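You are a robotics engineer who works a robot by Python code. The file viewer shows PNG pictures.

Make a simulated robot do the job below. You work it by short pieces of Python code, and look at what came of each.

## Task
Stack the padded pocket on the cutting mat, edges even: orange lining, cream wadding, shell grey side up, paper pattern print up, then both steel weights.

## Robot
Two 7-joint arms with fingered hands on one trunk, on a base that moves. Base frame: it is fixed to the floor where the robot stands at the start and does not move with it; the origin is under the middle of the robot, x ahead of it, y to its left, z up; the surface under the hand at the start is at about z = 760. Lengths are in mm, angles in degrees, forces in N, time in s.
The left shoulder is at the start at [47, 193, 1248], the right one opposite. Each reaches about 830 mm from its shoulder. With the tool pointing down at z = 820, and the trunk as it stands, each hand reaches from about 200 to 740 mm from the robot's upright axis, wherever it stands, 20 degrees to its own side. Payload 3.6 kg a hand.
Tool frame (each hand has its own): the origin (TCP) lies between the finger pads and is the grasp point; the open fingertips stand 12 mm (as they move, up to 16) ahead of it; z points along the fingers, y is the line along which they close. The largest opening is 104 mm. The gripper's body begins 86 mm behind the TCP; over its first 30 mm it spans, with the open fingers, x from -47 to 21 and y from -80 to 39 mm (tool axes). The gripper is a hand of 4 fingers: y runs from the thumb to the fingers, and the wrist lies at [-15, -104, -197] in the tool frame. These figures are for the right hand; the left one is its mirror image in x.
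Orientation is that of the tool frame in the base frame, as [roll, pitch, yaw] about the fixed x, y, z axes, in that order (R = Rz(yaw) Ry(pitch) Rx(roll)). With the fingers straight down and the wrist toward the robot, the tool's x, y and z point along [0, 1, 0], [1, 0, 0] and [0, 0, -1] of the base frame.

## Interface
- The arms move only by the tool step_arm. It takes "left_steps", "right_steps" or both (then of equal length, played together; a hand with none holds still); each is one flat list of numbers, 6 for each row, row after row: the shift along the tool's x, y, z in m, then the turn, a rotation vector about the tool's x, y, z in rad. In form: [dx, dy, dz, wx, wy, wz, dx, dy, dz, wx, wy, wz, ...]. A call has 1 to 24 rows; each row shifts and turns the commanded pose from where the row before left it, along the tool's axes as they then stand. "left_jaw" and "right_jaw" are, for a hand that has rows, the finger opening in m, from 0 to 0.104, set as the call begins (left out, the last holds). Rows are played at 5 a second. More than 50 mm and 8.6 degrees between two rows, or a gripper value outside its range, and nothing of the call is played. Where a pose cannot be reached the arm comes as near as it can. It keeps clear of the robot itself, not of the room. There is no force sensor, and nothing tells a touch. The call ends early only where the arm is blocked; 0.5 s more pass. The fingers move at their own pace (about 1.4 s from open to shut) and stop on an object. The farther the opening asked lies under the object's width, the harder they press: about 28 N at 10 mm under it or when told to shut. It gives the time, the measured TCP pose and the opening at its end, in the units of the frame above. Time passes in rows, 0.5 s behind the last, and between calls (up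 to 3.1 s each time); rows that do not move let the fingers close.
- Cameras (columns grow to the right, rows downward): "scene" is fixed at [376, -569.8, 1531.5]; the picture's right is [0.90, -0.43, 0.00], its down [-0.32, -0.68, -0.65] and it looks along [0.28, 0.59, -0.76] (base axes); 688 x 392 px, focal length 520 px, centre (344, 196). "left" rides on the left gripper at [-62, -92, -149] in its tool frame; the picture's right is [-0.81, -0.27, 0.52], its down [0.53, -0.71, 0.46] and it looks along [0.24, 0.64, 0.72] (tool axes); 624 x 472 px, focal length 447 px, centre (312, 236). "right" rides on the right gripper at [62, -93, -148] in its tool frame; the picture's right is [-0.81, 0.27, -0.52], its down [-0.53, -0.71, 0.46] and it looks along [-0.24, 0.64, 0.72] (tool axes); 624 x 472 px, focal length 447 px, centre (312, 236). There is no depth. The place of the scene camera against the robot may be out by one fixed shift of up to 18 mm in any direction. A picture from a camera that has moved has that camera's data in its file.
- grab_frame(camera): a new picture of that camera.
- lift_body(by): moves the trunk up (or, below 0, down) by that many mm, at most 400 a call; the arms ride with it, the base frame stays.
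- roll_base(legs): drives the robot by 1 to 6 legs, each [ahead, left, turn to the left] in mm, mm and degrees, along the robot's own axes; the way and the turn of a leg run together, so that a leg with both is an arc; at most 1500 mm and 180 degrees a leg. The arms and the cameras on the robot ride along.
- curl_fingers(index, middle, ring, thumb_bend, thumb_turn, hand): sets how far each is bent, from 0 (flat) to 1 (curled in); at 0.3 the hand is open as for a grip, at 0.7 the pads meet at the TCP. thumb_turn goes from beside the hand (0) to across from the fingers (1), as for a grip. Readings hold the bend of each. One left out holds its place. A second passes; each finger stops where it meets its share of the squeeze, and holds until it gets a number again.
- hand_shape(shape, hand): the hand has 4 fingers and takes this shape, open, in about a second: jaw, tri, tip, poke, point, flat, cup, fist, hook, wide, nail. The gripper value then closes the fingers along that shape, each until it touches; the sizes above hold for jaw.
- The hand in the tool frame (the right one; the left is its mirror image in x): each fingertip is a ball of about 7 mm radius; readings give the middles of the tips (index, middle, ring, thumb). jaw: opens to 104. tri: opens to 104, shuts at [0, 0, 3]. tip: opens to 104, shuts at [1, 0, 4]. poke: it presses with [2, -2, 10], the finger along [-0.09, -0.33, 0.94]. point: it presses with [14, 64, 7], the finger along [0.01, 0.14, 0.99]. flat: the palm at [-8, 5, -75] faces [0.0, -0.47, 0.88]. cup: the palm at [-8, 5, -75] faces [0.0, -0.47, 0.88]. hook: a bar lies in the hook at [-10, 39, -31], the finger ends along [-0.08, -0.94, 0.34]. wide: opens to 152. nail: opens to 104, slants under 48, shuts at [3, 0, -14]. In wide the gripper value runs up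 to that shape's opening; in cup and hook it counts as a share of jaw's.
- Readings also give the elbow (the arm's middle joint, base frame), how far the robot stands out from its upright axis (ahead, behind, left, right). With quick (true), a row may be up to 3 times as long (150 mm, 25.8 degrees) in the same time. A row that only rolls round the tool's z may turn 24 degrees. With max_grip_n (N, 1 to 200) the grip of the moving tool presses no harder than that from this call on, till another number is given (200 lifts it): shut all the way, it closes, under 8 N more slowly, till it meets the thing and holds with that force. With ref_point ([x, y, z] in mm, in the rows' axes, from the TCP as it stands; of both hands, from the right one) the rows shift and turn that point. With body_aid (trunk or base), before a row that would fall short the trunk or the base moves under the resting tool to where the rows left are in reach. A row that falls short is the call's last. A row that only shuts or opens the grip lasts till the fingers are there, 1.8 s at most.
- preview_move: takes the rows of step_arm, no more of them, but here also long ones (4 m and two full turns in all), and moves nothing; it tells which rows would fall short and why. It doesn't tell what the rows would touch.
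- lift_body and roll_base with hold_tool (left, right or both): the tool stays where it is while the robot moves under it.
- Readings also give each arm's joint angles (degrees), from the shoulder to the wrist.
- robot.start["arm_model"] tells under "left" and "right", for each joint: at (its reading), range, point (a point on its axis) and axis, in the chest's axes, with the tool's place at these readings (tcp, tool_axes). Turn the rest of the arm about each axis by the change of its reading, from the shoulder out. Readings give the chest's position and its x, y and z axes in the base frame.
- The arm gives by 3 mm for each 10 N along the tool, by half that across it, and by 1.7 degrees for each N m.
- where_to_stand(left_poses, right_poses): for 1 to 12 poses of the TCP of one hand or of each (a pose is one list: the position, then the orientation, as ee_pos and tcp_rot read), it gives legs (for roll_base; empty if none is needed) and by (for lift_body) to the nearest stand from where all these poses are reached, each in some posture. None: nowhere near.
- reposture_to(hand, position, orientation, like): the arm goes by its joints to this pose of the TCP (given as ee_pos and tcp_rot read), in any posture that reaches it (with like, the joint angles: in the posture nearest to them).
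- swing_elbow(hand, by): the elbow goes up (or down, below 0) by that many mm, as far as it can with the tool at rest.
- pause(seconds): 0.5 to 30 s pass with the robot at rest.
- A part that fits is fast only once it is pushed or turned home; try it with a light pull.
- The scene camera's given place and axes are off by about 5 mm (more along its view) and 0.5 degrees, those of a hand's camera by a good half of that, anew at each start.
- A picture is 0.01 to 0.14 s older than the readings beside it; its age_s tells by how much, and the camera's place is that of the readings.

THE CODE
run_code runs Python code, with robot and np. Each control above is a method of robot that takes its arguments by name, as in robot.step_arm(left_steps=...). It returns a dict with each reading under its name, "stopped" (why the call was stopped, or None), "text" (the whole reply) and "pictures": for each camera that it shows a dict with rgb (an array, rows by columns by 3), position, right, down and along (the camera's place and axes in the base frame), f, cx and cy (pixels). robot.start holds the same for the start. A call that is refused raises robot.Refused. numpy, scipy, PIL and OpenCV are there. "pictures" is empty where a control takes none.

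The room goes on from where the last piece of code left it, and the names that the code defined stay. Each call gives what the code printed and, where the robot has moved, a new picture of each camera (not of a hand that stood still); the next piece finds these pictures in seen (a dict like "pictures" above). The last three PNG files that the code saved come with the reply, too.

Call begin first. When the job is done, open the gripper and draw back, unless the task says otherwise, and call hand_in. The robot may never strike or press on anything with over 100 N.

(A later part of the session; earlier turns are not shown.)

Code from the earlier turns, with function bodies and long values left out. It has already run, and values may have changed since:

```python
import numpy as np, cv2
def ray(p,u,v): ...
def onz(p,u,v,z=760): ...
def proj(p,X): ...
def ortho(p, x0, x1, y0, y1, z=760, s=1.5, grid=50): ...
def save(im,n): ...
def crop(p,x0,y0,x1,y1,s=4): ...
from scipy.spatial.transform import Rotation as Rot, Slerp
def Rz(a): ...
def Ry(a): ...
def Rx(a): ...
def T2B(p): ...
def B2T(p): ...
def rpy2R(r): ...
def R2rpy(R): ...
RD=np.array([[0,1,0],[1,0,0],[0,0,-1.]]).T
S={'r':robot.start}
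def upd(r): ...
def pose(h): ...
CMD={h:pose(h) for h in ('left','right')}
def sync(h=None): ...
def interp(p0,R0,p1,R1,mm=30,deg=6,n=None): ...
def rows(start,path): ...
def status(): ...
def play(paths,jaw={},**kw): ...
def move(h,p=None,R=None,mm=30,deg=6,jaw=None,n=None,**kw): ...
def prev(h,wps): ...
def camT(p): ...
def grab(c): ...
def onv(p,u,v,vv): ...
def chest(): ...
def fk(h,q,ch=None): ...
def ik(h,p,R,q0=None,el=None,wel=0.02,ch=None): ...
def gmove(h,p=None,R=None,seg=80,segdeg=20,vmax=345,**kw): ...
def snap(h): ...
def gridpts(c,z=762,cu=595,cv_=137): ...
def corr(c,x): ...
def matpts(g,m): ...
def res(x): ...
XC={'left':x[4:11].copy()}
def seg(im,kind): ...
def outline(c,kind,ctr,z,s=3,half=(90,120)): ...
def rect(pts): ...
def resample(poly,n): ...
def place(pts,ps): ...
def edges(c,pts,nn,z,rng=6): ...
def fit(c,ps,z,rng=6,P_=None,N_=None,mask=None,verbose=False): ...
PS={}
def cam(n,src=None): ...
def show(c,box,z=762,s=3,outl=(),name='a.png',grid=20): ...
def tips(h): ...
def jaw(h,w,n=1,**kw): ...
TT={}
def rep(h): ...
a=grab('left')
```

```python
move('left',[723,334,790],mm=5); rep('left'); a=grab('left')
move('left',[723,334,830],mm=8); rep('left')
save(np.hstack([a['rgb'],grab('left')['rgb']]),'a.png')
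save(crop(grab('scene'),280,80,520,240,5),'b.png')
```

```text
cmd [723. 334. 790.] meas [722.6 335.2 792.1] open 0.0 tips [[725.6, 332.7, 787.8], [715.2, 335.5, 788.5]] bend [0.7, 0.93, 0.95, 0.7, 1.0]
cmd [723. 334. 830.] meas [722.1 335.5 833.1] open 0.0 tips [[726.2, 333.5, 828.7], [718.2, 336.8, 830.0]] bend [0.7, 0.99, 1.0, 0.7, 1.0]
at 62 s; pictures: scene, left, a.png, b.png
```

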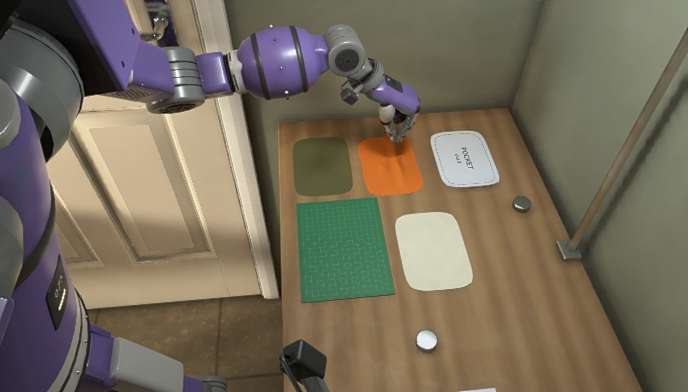

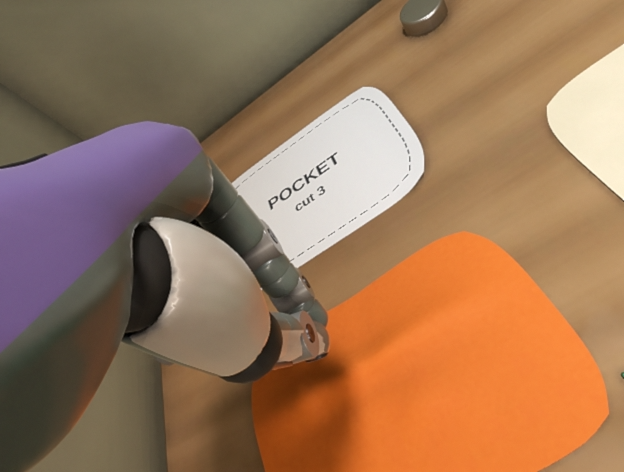

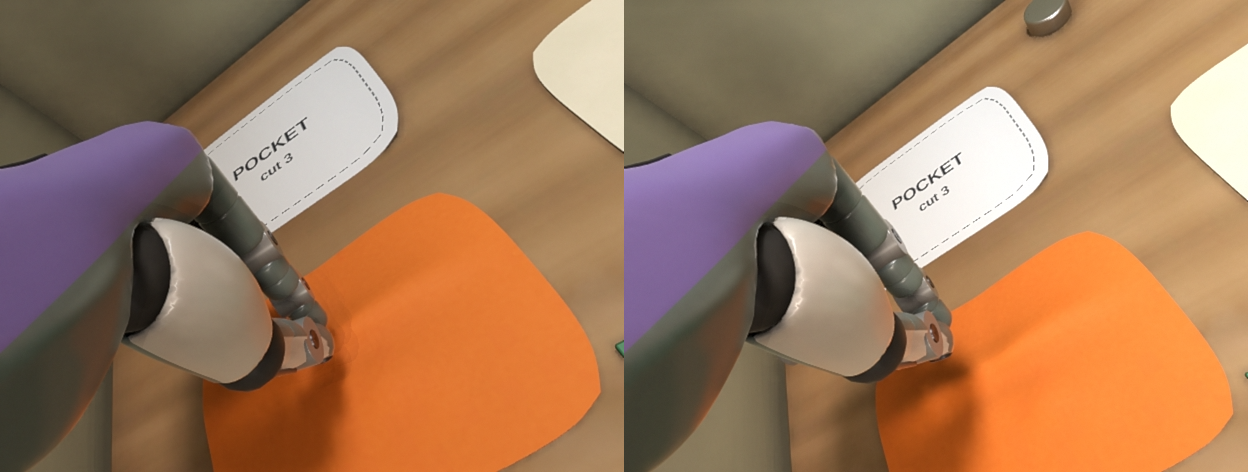

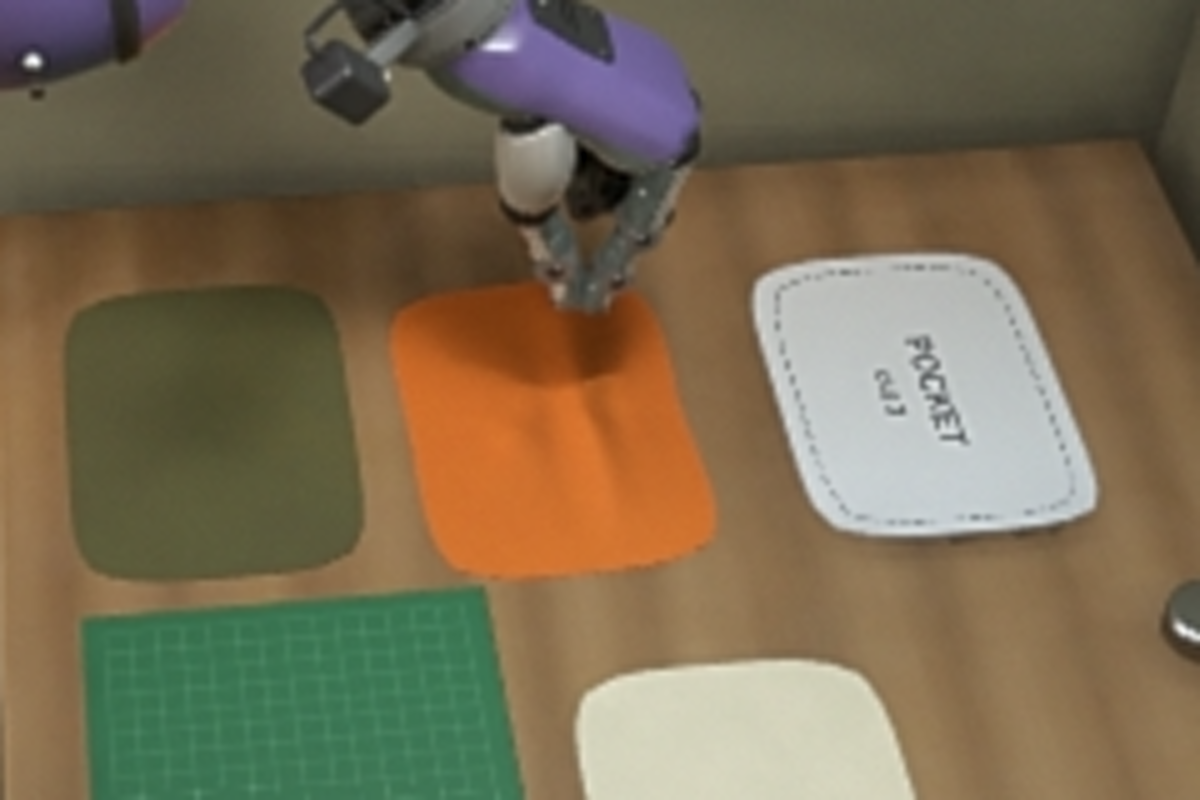

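```python
gmove('left',[690,390,860],RD,jaw=40,vmax=360); status()
upd(robot.pause(seconds=5))
c=cam('scene'); c2=cam('left')
ps=fit(c,[718,334,0],761,rng=8,verbose=True); print(ps)
save(np.hstack([show(c,(640,800,230,440),761,3.5,[ps],None),show(c2,(640,800,230,440),761,3.5,[ps],None)]),'a.png')
```

```text
left p [688.6 393.2 862. ] err [-1.4  3.2  2. ] ang 0.4 open 37.6 elbow [ 304.  323. 1050.] q [20.4, 50.0, 11.5, 83.5, 57.7, -58.8, -15.0]
right p [ 635.2 -347.5 1059.8] err [-0.1  0.4  0.1] ang 0.0 open 103.7 elbow [ 375. -595. 1186.] q [64.6, 71.8, -37.8, 140.7, -124.1, 86.7, -121.0]
t 62.9 base [178.6, -187.4, -20.0] out [510.0, 260.0, 576.0, 555.0] chest [ 259. -113. 1254.] trunk [-474.0, 63.0]
grow -0.6 inl 132 of 160
[713.93303381 331.60238152   1.56618736]
at 68 s; pictures: scene, left, a.png
```

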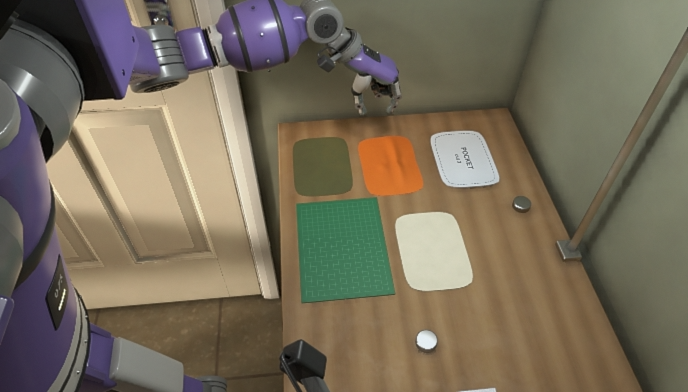

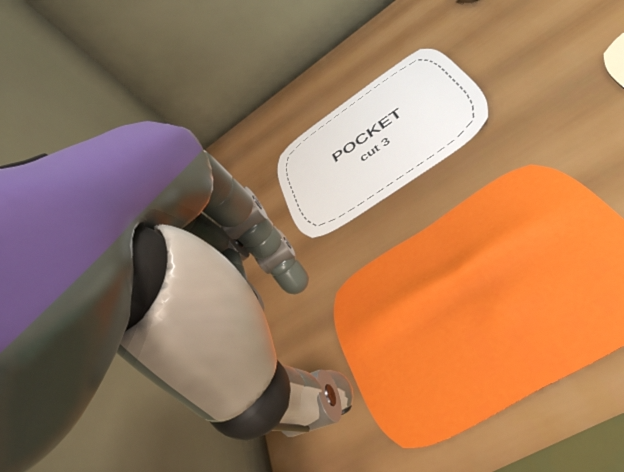

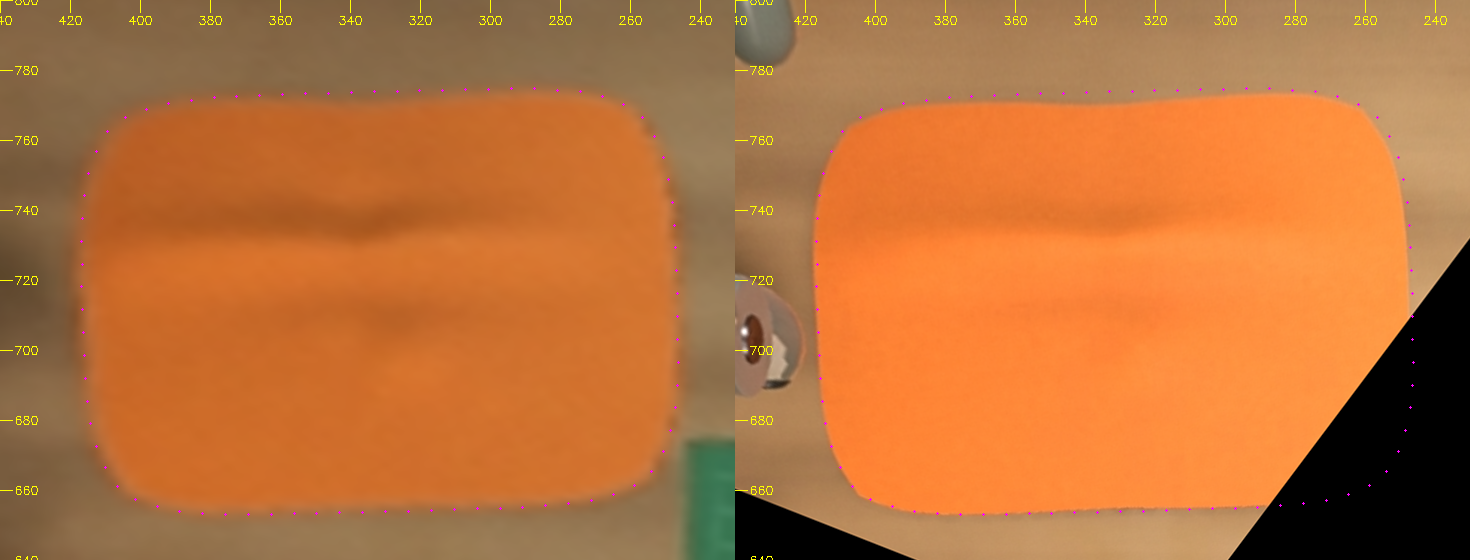

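```python
def servo(h,p,R=None,tol=0.8,it=2):
    # free-air: go to p, then trim the residual and re-base CMD on the reading
    p=np.array(p,float); R=CMD[h][1] if R is None else R
    gmove(h,p,R,vmax=360)
    for i in range(it):
        sync(h)
        if np.linalg.norm(CMD[h][0]-p)<tol and i>0: break
        move(h,p,R,n=1)
servo('left',[724,332,790],RD); rep('left')
move('left',[724,332,771.5],mm=6); rep('left')
jaw('left',62); rep('left')
move('left',[724,332,800],mm=10)
gmove('left',[680,370,860],RD,vmax=360); status()
c=cam('scene'); c2=cam('left')
ps=fit(c,[714,332,1],761,rng=8,verbose=True); print(ps)
save(np.hstack([show(c,(640,800,230,440),761,3.5,[ps],None),show(c2,(640,800,230,440),761,3.5,[ps],None)]),'a.png')
```

```text
cmd [724. 332. 790.] meas [725.  332.9 792.6] open 37.9 tips [[752.4, 333.2, 787.7], [696.8, 332.1, 789.1]] bend [0.54, 0.93, 0.95, 0.55, 1.0]
cmd [724.  332.  771.5] meas [725.5 332.5 773.6] open 37.9 tips [[753.0, 332.7, 768.7], [697.3, 331.7, 770.1]] bend [0.54, 0.93, 0.95, 0.55, 1.0]
cmd [724.  332.  771.5] meas [725.1 332.7 773.6] open 61.4 tips [[762.3, 332.3, 770.2], [685.9, 332.1, 770.9]] bend [0.46, 0.93, 0.95, 0.48, 1.0]
left p [680.8 372.9 863.9] err [0.8 2.9 3.9] ang 0.3 open 61.5 elbow [ 296.  319. 1045.] q [17.3, 48.8, 13.2, 89.3, 55.0, -60.0, -11.0]
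right p [ 635.3 -347.6 1059.8] err [-0.   0.3  0.1] ang 0.0 open 103.7 elbow [ 379. -595. 1185.] q [64.8, 71.8, -37.6, 140.7, -123.9, 86.8, -121.0]
t 75.2 base [178.6, -187.5, -20.0] out [508.0, 260.0, 557.0, 555.0] chest [ 260. -112. 1253.] trunk [-474.0, 63.0]
grow -0.6 inl 126 of 160
[713.93862278 331.58089474   1.50161729]
at 75 s; pictures: scene, left, a.png
```

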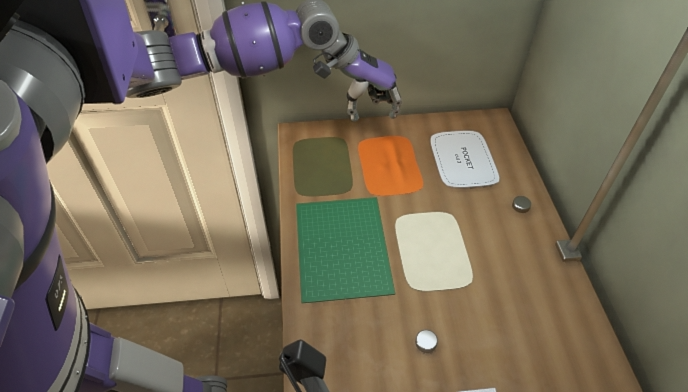

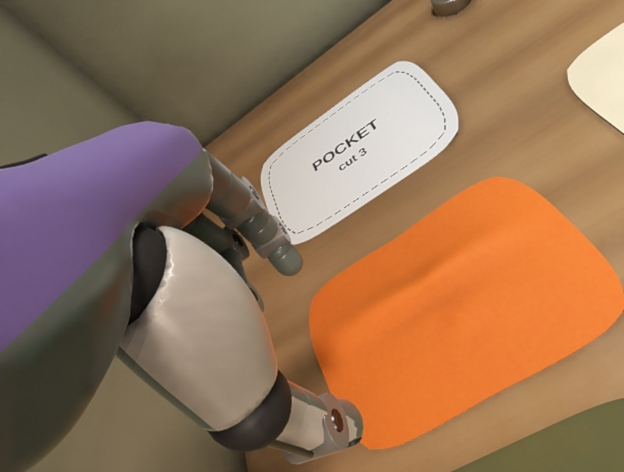

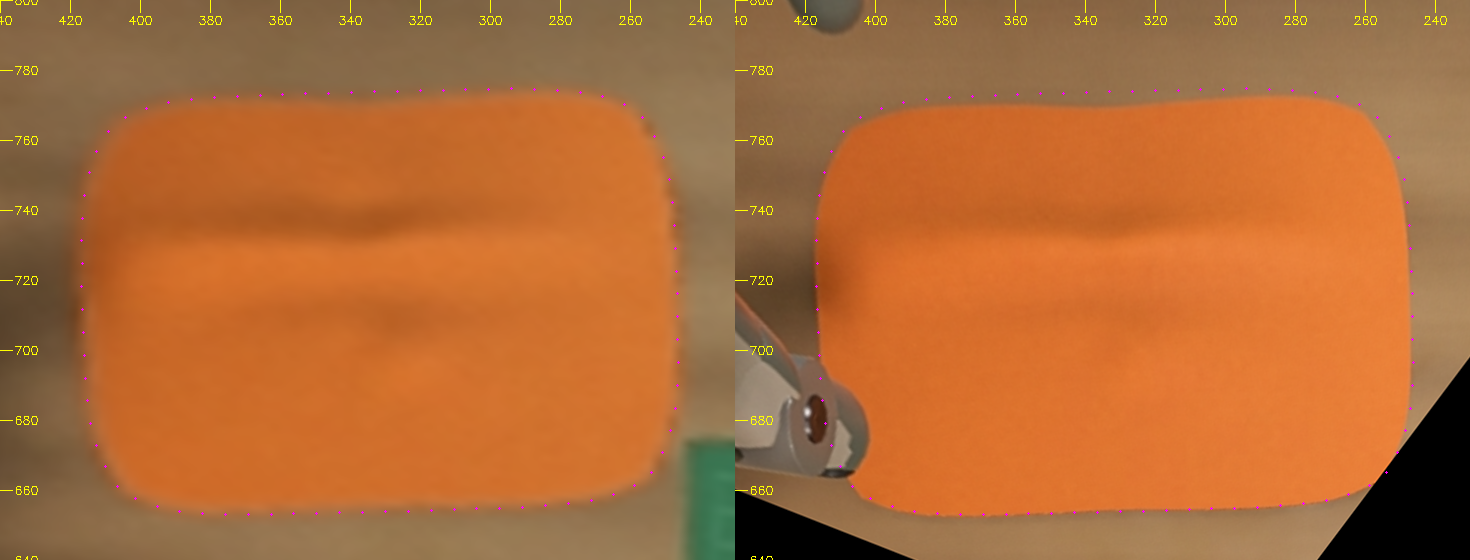

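```python
sync('left'); gmove('left',[724,332,800],RD,jaw=40,vmax=360)
def e_(h): 
    p,R=pose(h); return (p-CMD[h][0]).round(1)
print(e_('left'))
for i in range(3): move('left',n=1); print('zero',e_('left'))
for z in (799,798,797,796,795,796,797,798,799,800,790,800,790):
    move('left',[724,332,z]); print(z,e_('left'),S['r']['chest position'])
```

```text
[ 1.1 -4.2 -1.1]
zero [ 1.2 -4.  -1. ]
zero [ 1.1 -3.9 -1. ]
zero [ 1.1 -3.8 -1. ]
799 [ 1.3 -3.2 -1.7] [205.6, -194.3, 1253.1]
798 [ 0.6 -2.7 -2.6] [205.6, -194.3, 1253.1]
797 [ 1.3 -2.1 -0.7] [205.6, -194.3, 1253.1]
796 [-0.5 -1.9 -0.7] [205.6, -194.3, 1253.1]
795 [-0.1 -2.3 -1.1] [205.6, -194.3, 1253.1]
796 [-0.3 -3.8 -1.7] [205.6, -194.3, 1253.1]
797 [ 0.  -2.6 -0.8] [205.6, -194.3, 1253.1]
798 [ 0.1 -1.7 -0.9] [205.6, -194.3, 1253.1]
799 [ 0.2 -1.6 -1.3] [205.6, -194.3, 1253.1]
800 [ 0.5 -1.5 -1.3] [205.6, -194.3, 1253.1]
790 [ 0.4 -1.1 -2.1] [205.6, -194.3, 1253.1]
800 [-0.8 -1.3 -2.9] [205.4, -194.3, 1253.1]
790 [ 0.9 -3.6 -2.2] [205.6, -194.3, 1253.1]
at 85 s; pictures: scene, left
```

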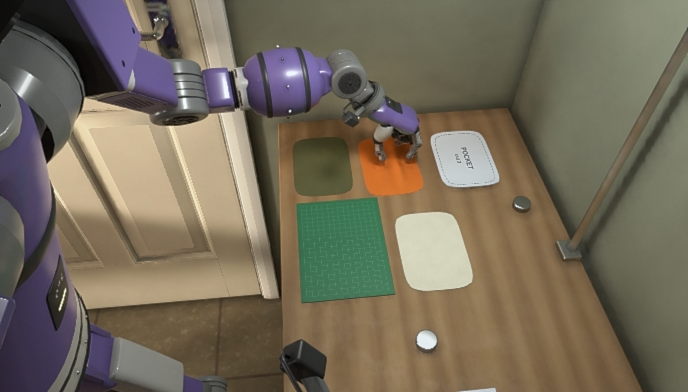

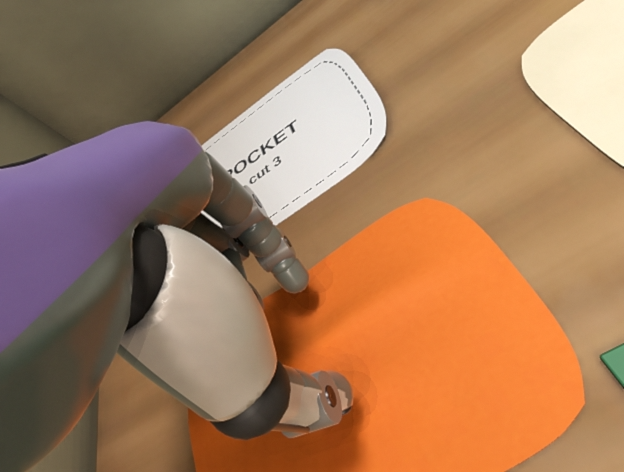

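```python
def trim(h,g=0.4):
    p,R=pose(h); p0,R0=CMD[h]
    CMD[h]=(p0+g*(p-p0),R0@Rot.from_rotvec(g*Rot.from_matrix(R0.T@R).as_rotvec()).as_matrix())
CMD['left']=(CMD['left'][0]+[0.3,-2.3,-1.5],CMD['left'][1])
move('left',[724,332,780]); rep('left')
move('left',[724,332,770.3],mm=4); rep('left')
jaw('left',55); rep('left'); a=grab('left')
move('left',[724,332,800],mm=10)
gmove('left',[680,365,860],RD,vmax=360); status()
c=cam('scene'); c2=cam('left')
ps=fit(c,[714,332,1],761,rng=8,verbose=True); print(ps)
save(a['rgb'],'b.png')
save(np.hstack([show(c,(640,800,230,440),761,3.5,[ps],None),show(c2,(640,800,230,440),761,3.5,[ps],None)]),'a.png')
```

```text
cmd [724. 332. 780.] meas [723.7 333.4 778.6] open 40.7 tips [[751.7, 333.1, 774.5], [695.7, 333.9, 774.8]] bend [0.54, 0.93, 0.95, 0.54, 1.0]
cmd [724.  332.  770.3] meas [724.6 332.3 773. ] open 40.3 tips [[751.4, 332.4, 768.7], [696.6, 332.7, 769.1]] bend [0.54, 0.93, 0.95, 0.54, 1.0]
cmd [724.  332.  770.3] meas [724.6 332.2 772.9] open 50.9 tips [[756.3, 332.1, 769.4], [692.7, 332.2, 770.1]] bend [0.5, 0.94, 0.96, 0.49, 1.0]
left p [682.5 366.1 860.5] err [2.5 1.1 0.5] ang 0.2 open 53.5 elbow [ 295.  321. 1047.] q [16.8, 49.0, 12.1, 90.3, 54.5, -59.4, -9.4]
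right p [ 635.1 -347.4 1059.9] err [-0.2  0.5  0.2] ang 0.0 open 103.7 elbow [ 379. -595. 1185.] q [64.8, 71.8, -37.6, 140.7, -123.9, 86.8, -121.0]
t 90.2 base [178.6, -187.4, -20.0] out [507.0, 260.0, 551.0, 555.0] chest [ 259. -112. 1253.] trunk [-474.0, 63.0]
grow -0.4 inl 146 of 160
[715.46765074 331.02518227   2.07170462]
at 90 s; pictures: scene, left, b.png, a.png
```

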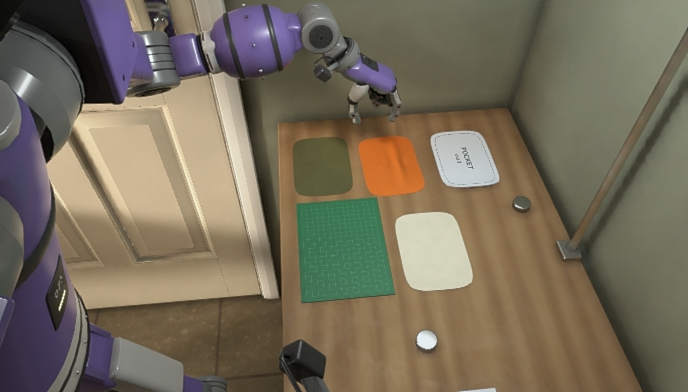

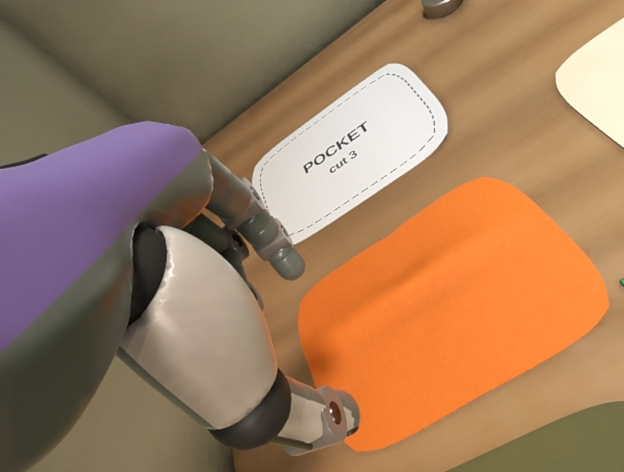

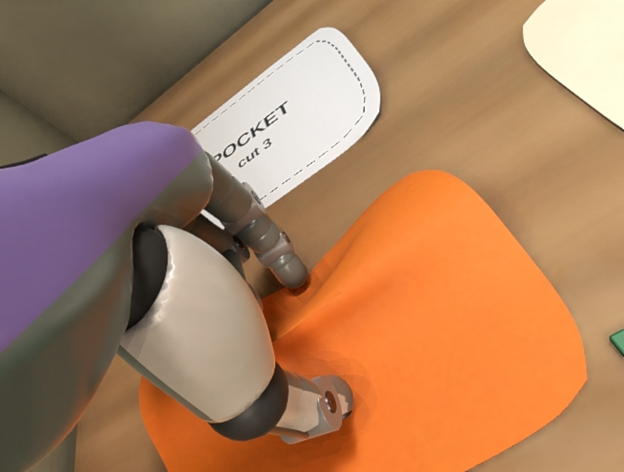

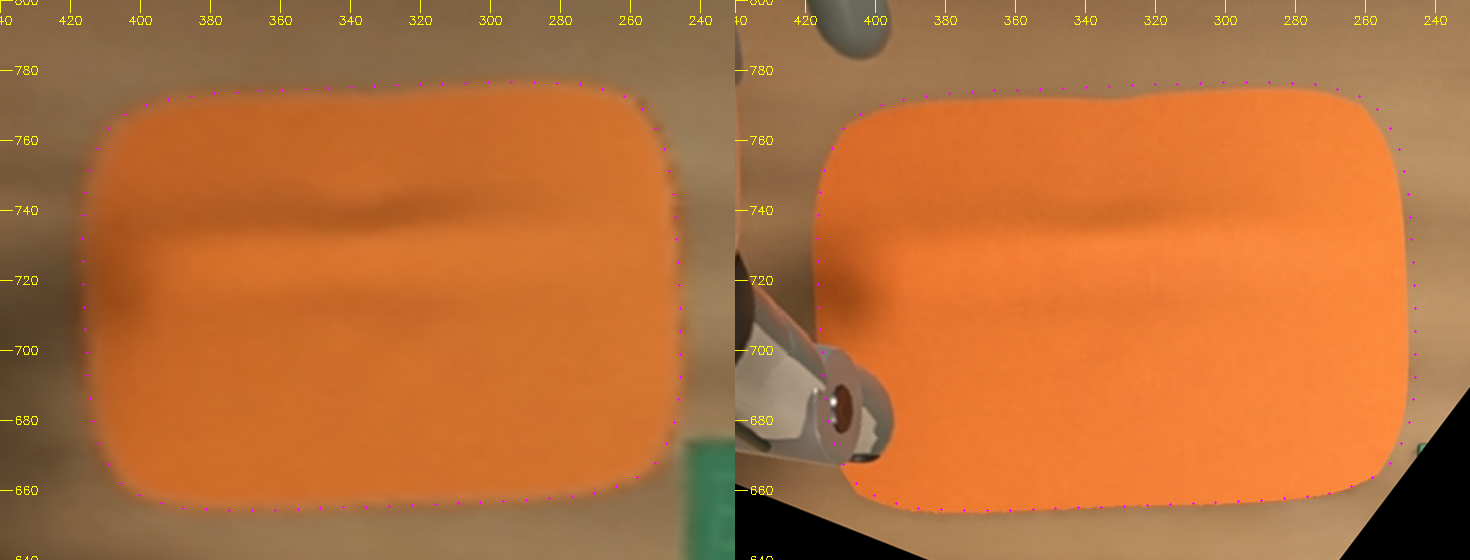

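```python
aa=corr(a,XC['left'])
im=show(aa,(640,820,230,460),761,3.5,[ps],None)
save(im,'a.png'); save(crop(a,130,150,480,472,3),'b.png')
```

```text
at 90 s; pictures: a.png, b.png
```

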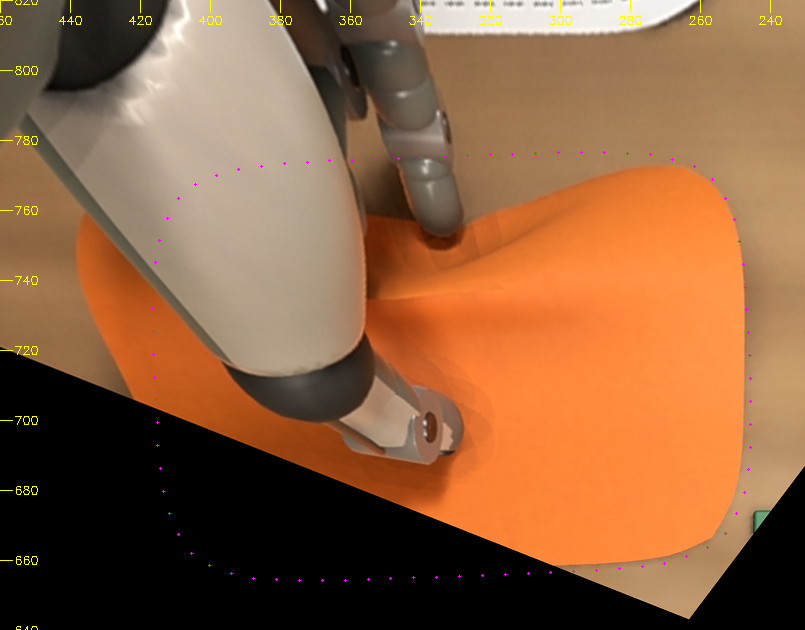

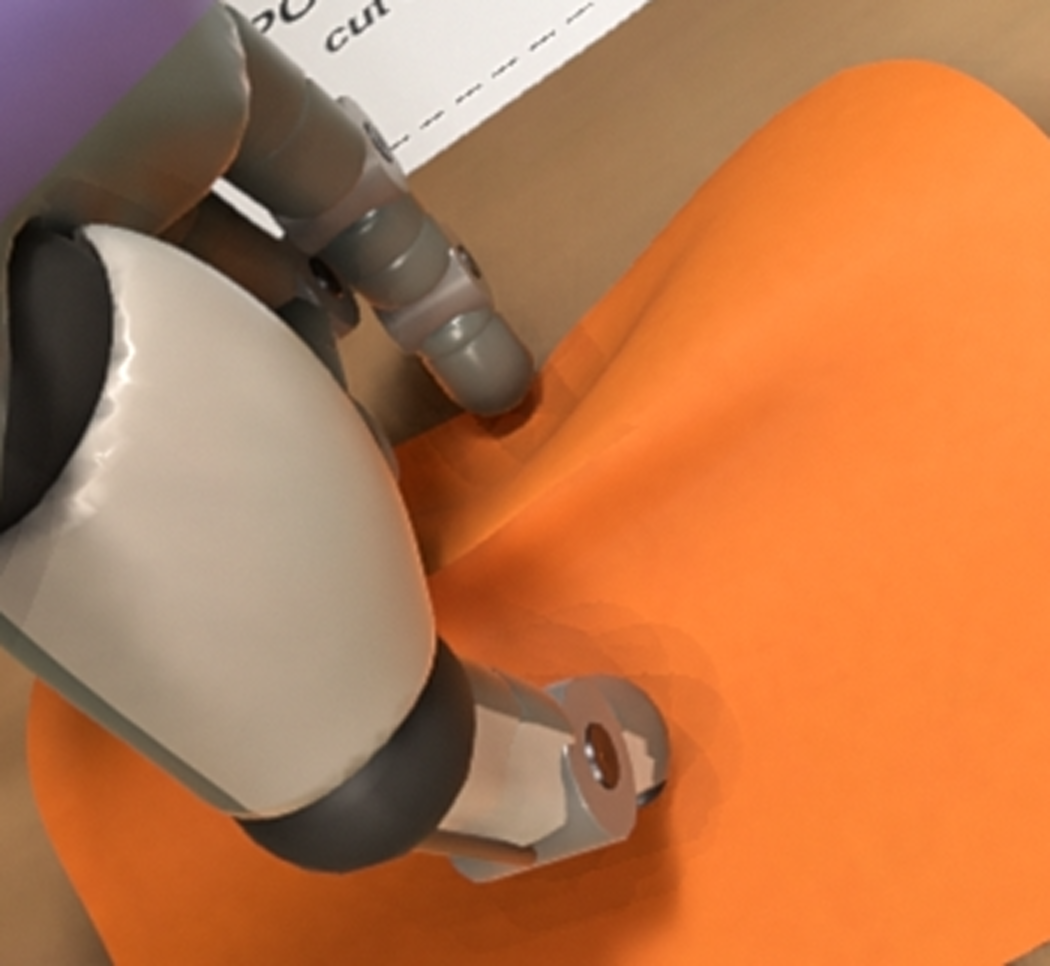

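```python
def tile(ims,n=3):
    ims=list(ims)
    while len(ims)%n: ims.append(np.zeros_like(ims[0]))
    return np.vstack([np.hstack(ims[i:i+n]) for i in range(0,len(ims),n)])
gmove('left',[714,332,785],RD,vmax=360); trim('left'); rep('left')
ims=[]
for z in (776,773.5,772.5,771.5,770.5):
    move('left',[714,332,z],mm=4); rep('left'); ims.append(show(cam('left'),(640,800,230,440),761,2.3,[ps],None))
upd(robot.pause(seconds=1.5)); rep('left'); ims.append(show(cam('left'),(640,800,230,440),761,2.3,[ps],None))
save(tile(ims),'a.png')
```

```text
cmd [713.8 331.6 785.6] meas [713.5 331.  786.4] open 53.5 tips [[747.3, 330.9, 782.4], [677.3, 331.0, 783.3]] bend [0.49, 0.93, 0.95, 0.51, 1.0]
cmd [714. 332. 776.] meas [712.7 333.3 776.6] open 53.5 tips [[746.5, 333.2, 772.7], [676.5, 333.2, 773.4]] bend [0.49, 0.93, 0.95, 0.51, 1.0]
cmd [714.  332.  773.5] meas [712.9 333.2 772.2] open 53.5 tips [[746.7, 333.2, 768.2], [676.7, 333.1, 769.1]] bend [0.49, 0.93, 0.95, 0.51, 1.0]
cmd [714.  332.  772.5] meas [715.1 332.6 772.8] open 53.1 tips [[748.9, 332.6, 768.9], [678.9, 332.6, 769.6]] bend [0.49, 0.93, 0.95, 0.51, 1.0]
cmd [714.  332.  771.5] meas [713.4 332.5 771.8] open 55.1 tips [[748.3, 333.2, 768.0], [677.2, 332.5, 768.6]] bend [0.48, 0.93, 0.95, 0.49, 1.0]
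cmd [714.  332.  770.5] meas [713.7 332.5 771.7] open 55.1 tips [[747.9, 332.3, 768.0], [677.5, 332.4, 768.5]] bend [0.49, 0.93, 0.95, 0.49, 1.0]
cmd [714.  332.  770.5] meas [713.7 332.5 771.7] open 54.5 tips [[747.9, 332.3, 768.0], [678.5, 332.3, 768.7]] bend [0.49, 0.93, 0.95, 0.5, 1.0]
at 96 s; pictures: scene, left, a.png
```

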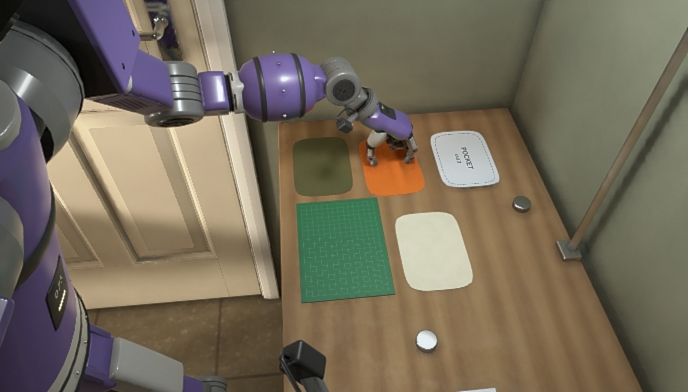

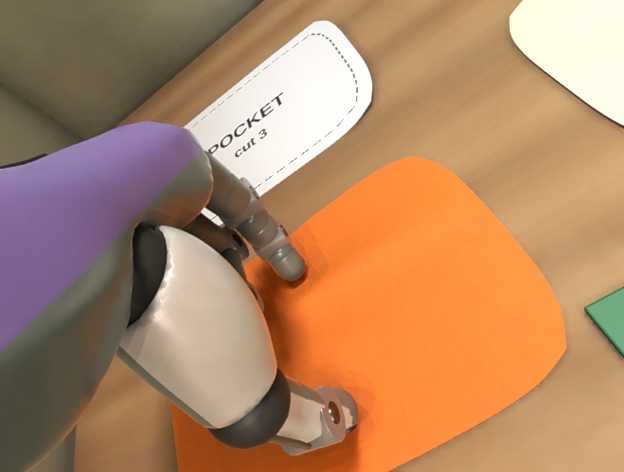

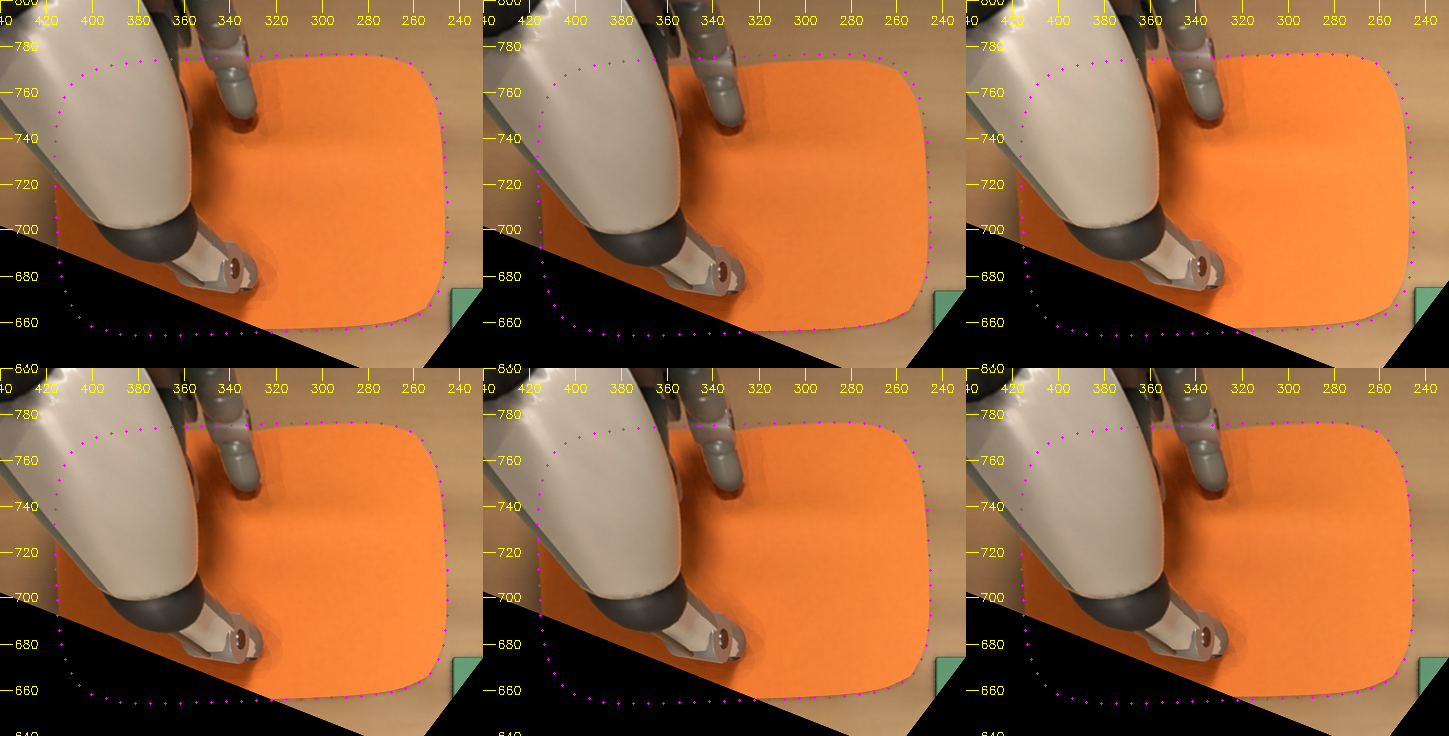

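```python
ims=[]
for u in (724,734):
    move('left',[u,332,770.5],mm=4); rep('left'); ims.append(show(cam('left'),(640,820,230,440),761,2.3,[ps],None))
move('left',[734,322,770.5],mm=4); rep('left'); ims.append(show(cam('left'),(640,820,230,440),761,2.3,[ps],None))
save(tile(ims),'a.png')
print(fit(cam('scene'),ps+[20,-10,0],761,rng=8,verbose=True))
```

```text
cmd [724.  332.  770.5] meas [724.6 333.1 772.9] open 54.6 tips [[758.8, 332.9, 769.3], [689.1, 332.9, 769.9]] bend [0.49, 0.93, 0.95, 0.49, 1.0]
cmd [734.  332.  770.5] meas [733.3 332.2 771.7] open 56.1 tips [[767.9, 331.8, 768.6], [696.4, 333.0, 769.0]] bend [0.48, 0.93, 0.95, 0.49, 1.0]
cmd [734.  322.  770.5] meas [734.8 322.3 771.7] open 56.1 tips [[770.8, 321.4, 768.3], [699.8, 323.6, 769.4]] bend [0.48, 0.93, 0.95, 0.47, 1.0]
grow -0.3 inl 119 of 160
[735.11569734 322.63333626   2.19363216]
at 100 s; pictures: scene, left, a.png
```

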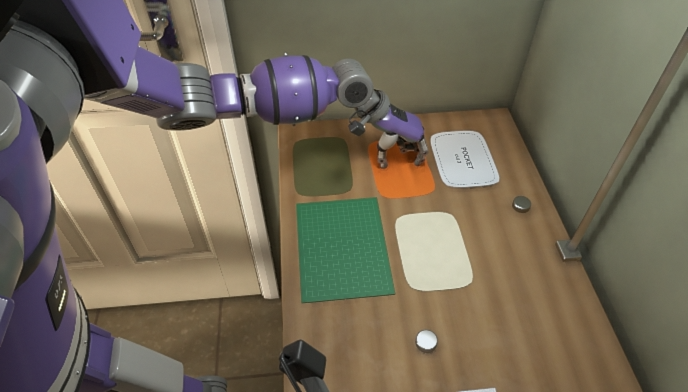

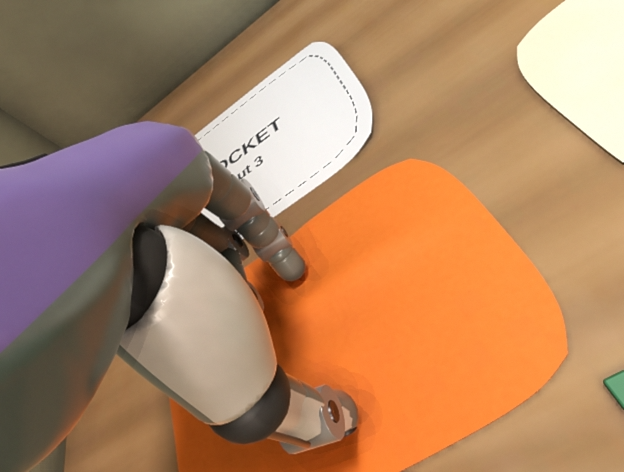

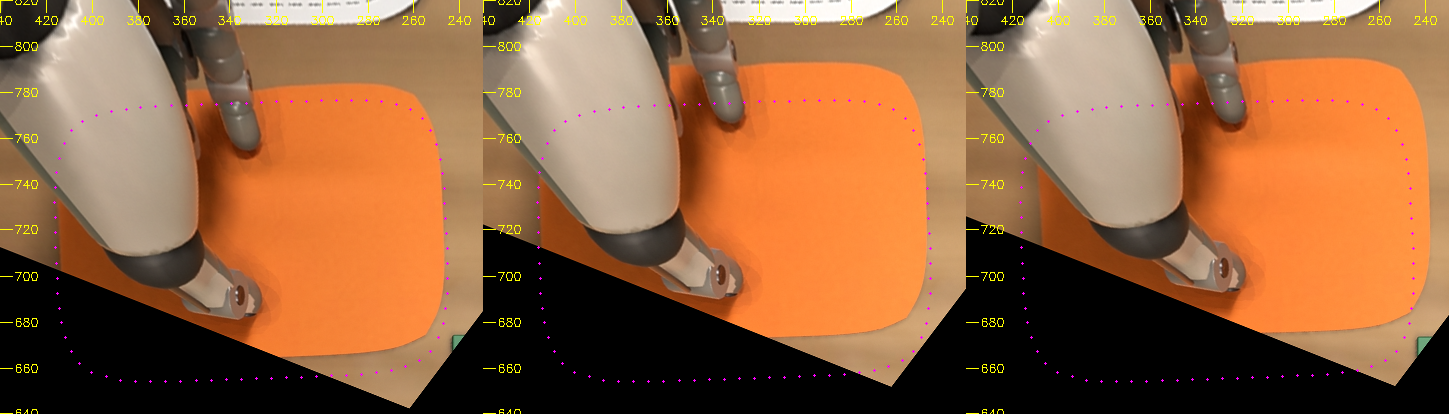

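```python
move('left',[734,322,800],mm=8)
gmove('left',[640,344,830],RD,jaw=40,vmax=360); trim('left'); status()
PS['orange']=fit(cam('scene'),[735,322,2],761,verbose=True); print(PS['orange'])
cp,cR=chest()
for du,dz in ((0,0),(-100,0),(-100,-80),(-150,-100)):
    ch=(cp+[du,0,dz],cR); print('base',du,dz)
    for p,R in (([468,344,758],Ry(-75)@RD),([430,344,755],Ry(-75)@RD),([468,344,758],Ry(-60)@RD),([545,133,780],Ry(-45)@RD),([640,133,900],RD),([810,50,780],Ry(-45)@RD),([585,344,772],RD),([735,322,772],RD)):
        print('  ',p,ik('left',p,R,ch=ch,el=cp+[du,200,dz-280],wel=0.01))
```

```text
left p [641.4 344.2 830.5] err [0.9 0.1 0.3] ang 0.1 open 40.1 elbow [ 250.  310. 1032.] q [5.8, 45.4, 16.0, 97.2, 51.6, -55.5, -7.6]
right p [ 635.3 -347.6 1059.8] err [-0.   0.3  0.1] ang 0.0 open 103.7 elbow [ 379. -598. 1185.] q [64.6, 71.8, -37.8, 140.6, -124.1, 86.6, -121.0]
t 102.7 base [178.6, -187.4, -20.0] out [479.0, 260.0, 530.0, 555.0] chest [ 259. -114. 1255.] trunk [-474.0, 63.0]
grow -0.2 inl 148 of 160
[734.79031115 321.13195989   2.72423282]
base 0 0
   [468, 344, 758] (array([ 11. ,  28.4,  -9.4,  11.2,  23.2, 106.1,  27.2]), 4.8, array([263., 223., 970.]), array([250., 356., 713.]))
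   [430, 344, 755] (array([  7. ,  28. ,  -8. ,  11.2,  23.6, 109.2,  27.7]), 9.3, array([244., 222., 971.]), array([212., 354., 715.]))
   [468, 344, 758] (array([ -2.9,  10.3,  51. ,  55.5, -39.6,  76.8,  48.8]), 0.0, array([177., 156., 961.]), array([245., 359., 766.]))
   [545, 133, 780] (array([-23.2,  10.4,   3.9, 105.1,   7.5,  19.5,   3.7]), 0.0, array([  90.,  136., 1004.]), array([332., 148., 846.]))
   [640, 133, 900] (array([ 18.3,   4.7,  12.1, 130.1,  11.3, -92.7,  -6.3]), 0.0, array([298., 111., 937.]), array([ 536.,  148., 1097.]))
   [810, 50, 780] (array([ 22.8,   0.2,  -3.2,  74.3,  31.7,   5.6, -30.7]), 0.0, array([323.,  79., 938.]), array([597.,  65., 846.]))
   [585, 344, 772] (array([ 16.7,   9.5,  46.6,  96.3,  35.2, -74.7, -46.3]), 0.0, array([281., 151., 943.]), array([481., 359., 969.]))
   [735, 322, 772] (array([ 35.8,  17.8,  26.7,  72.5,  27.9, -63.3, -34.3]), 0.0, array([383., 187., 973.]), array([631., 337., 969.]))
base -100 0
   [468, 344, 758] (array([ 21.7,  28.4, -11.8,  11.2,  20.7,  96.4,  25.8]), 7.7, array([214., 222., 972.]), array([249., 355., 717.]))
   [430, 344, 755] (array([ 17.6,  28.4, -10.9,  11.2,  21.6, 100.1,  26.2]), 7.2, array([195., 222., 970.]), array([211., 355., 713.]))
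   [468, 344, 758] (array([  4.1,  16.1,  36.6,  53.9, -31.1,  64.6,  44. ]), 0.0, array([120., 182., 957.]), array([245., 359., 766.]))
   [545, 133, 780] (array([-6.8, 12.4,  0.8, 98.5, 17.1, 10.2, -4.8]), 0.0, array([ 67., 146., 962.]), array([332., 148., 846.]))
   [640, 133, 900] (array([ 34.6,   6.9,   7.2, 109.5,   9.2, -88.1,  -4.6]), 0.0, array([284., 120., 956.]), array([ 536.,  148., 1097.]))
   [810, 50, 780] (array([ 46.1,   1.5,  -8.6,  42.1,  24.2,  14.8, -17.5]), 0.0, array([341.,  83., 981.]), array([597.,  65., 846.]))
   [585, 344, 772] (array([ 29.2,  16.9,  34.1,  79.8,  31. , -67.4, -39.1]), 0.0, array([249., 186., 962.]), array([481., 359., 969.]))
   [735, 322, 772] (array([ 60.7,  23.3,  12. ,  33.8,  30.7, -47.3, -36.7]), 0.1, array([ 384.,  209., 1051.]), array([630., 337., 969.]))
base -100 -80
   [468, 344, 758] (array([  18.1,    2.8,   71.2,   62.6,  120.1,  -84.8, -119.9]), 0.0, array([178., 122., 857.]), array([250., 359., 708.]))
   [430, 344, 755] (array([  1.2,   9.8,  48.2,  63.1, -30.6,  76.6,  49. ]), 0.0, array([ 99., 153., 874.]), array([212., 359., 705.]))
   [468, 344, 758] (array([  14.4,   -1.5,   69.9,   81.1,  106. ,  -73.2, -105.1]), 0.0, array([158.,  98., 856.]), array([245., 359., 766.]))
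   [545, 133, 780] (array([ -9.6,   2.2,  11.7, 117. ,  63.3, -11.5, -56.5]), 0.0, array([ 49.,  96., 882.]), array([332., 148., 846.]))
   [640, 133, 900] (array([  43.4,    8.7,    6.8,  115.2,   10.4, -102.5,   -2.6]), 0.0, array([327., 130., 897.]), array([ 536.,  148., 1097.]))
   [810, 50, 780] (array([ 39.5,  -4.5,   3.8,  68.5,  14.1,  -6.4, -19.8]), 0.0, array([310.,  57., 885.]), array([597.,  65., 846.]))
   [585, 344, 772] (array([ 31. ,  18.6,  35.2,  92.3,  29.5, -81.2, -32.9]), 0.0, array([257., 194., 888.]), array([481., 359., 969.]))
   [735, 322, 772] (array([ 57.1,  23. ,  15.5,  55.7,  24.7, -64.6, -28.2]), 0.0, array([371., 209., 959.]), array([631., 337., 969.]))
base -150 -100
   [468, 344, 758] (array([  7. ,  14. ,  38.5,  65.8, -26.7,  64.3,  46.5]), 0.0, array([ 83., 172., 852.]), array([250., 359., 708.]))
   [430, 344, 755] (array([  17.9,    1.7,   69.3,   67.9,  120.4,  -81.2, -117.2]), 0.0, array([127., 115., 837.]), array([212., 359., 705.]))
   [468, 344, 758] (array([  15.8,    0.6,   62.2,   83.2,  105.7,  -64.6, -102.5]), 0.0, array([119., 108., 836.]), array([245., 359., 766.]))
   [545, 133, 780] (array([ -0.1,   1.3,  12.1, 115.2,  42.9, -17.5, -37.8]), 0.0, array([ 48.,  92., 845.]), array([332., 148., 846.]))
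   [640, 133, 900] (array([  52.8,    9.1,    4.5,  103.7,    9.7, -100.2,   -2.3]), 0.0, array([319., 131., 906.]), array([ 536.,  148., 1097.]))
   [810, 50, 780] (array([ 50.5,  -4.2,   4.7,  55.5,  17.6,  -4.3, -23.8]), 0.0, array([311.,  59., 895.]), array([597.,  65., 846.]))
   [585, 344, 772] (array([ 39.5,  21.8,  29.1,  84.1,  27.6, -79.9, -29.9]), 0.0, array([247., 208., 889.]), array([481., 359., 969.]))
   [735, 322, 772] (array([ 73.4,  24.7,   6.8,  32. ,  26.3, -55.8, -30.1]), 0.1, array([ 371.,  213., 1003.]), array([630., 337., 969.]))
at 103 s; pictures: scene, left
```

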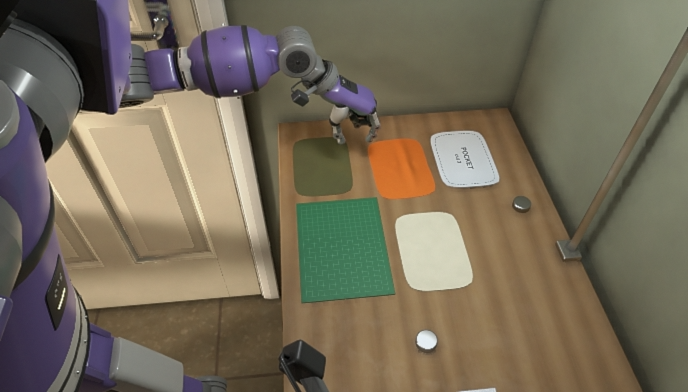

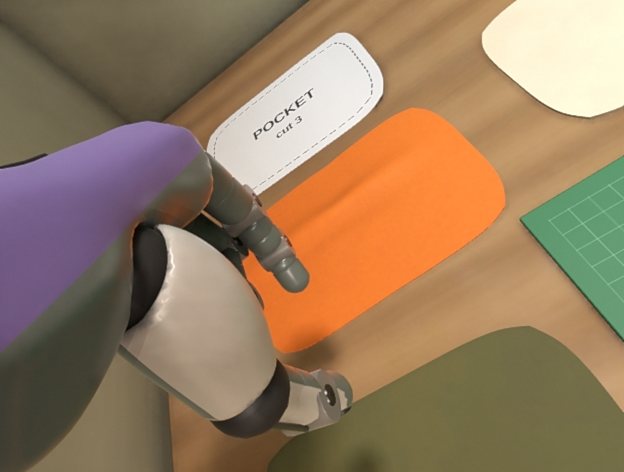

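```python
def approach(h,p,R,up=12):
    p=np.array(p,float)
    gmove(h,p+[0,0,up+8],R,vmax=360); trim(h)
    move(h,p+[0,0,up],R,n=1); trim(h)
    move(h,p+[0,0,up-5],R,n=1); trim(h)
    move(h,p,R,mm=4)
approach('left',[585,344,770.7],RD); rep('left')
move('left',[528,344,770.7],mm=6); rep('left')
move('left',[528,344,800],mm=8); status()
c=cam('scene'); ps=fit(c,[516,344,0],761,rng=8,verbose=True); print(ps)
show(c,(420,620,230,450),761,4,[ps])
```

```text
cmd [585.  344.  770.7] meas [586.2 343.6 771.5] open 40.1 tips [[613.6, 343.5, 767.2], [558.5, 343.8, 768.2]] bend [0.55, 0.93, 0.95, 0.55, 1.0]
cmd [528.  344.  770.7] meas [528.6 342.8 772.5] open 39.8 tips [[555.9, 343.7, 768.4], [500.9, 343.0, 769.2]] bend [0.54, 0.93, 0.95, 0.55, 1.0]
left p [528.8 344.  801.5] err [0.8 0.  1.5] ang 0.1 open 40.7 elbow [ 150.  287. 1048.] q [-19.1, 38.9, 29.5, 107.6, 55.9, -47.6, -14.0]
right p [ 635.4 -347.5 1059.9] err [0.1 0.4 0.2] ang 0.0 open 103.7 elbow [ 375. -597. 1182.] q [64.7, 71.8, -37.8, 140.7, -124.1, 86.7, -121.0]
t 109.1 base [178.6, -187.5, -20.0] out [479.0, 260.0, 531.0, 555.0] chest [ 260. -114. 1254.] trunk [-474.0, 63.0]
grow 0.1 inl 132 of 160
[517.29162034 345.81644863  -0.79897515]
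at 109 s; pictures: scene, left, a.png
```

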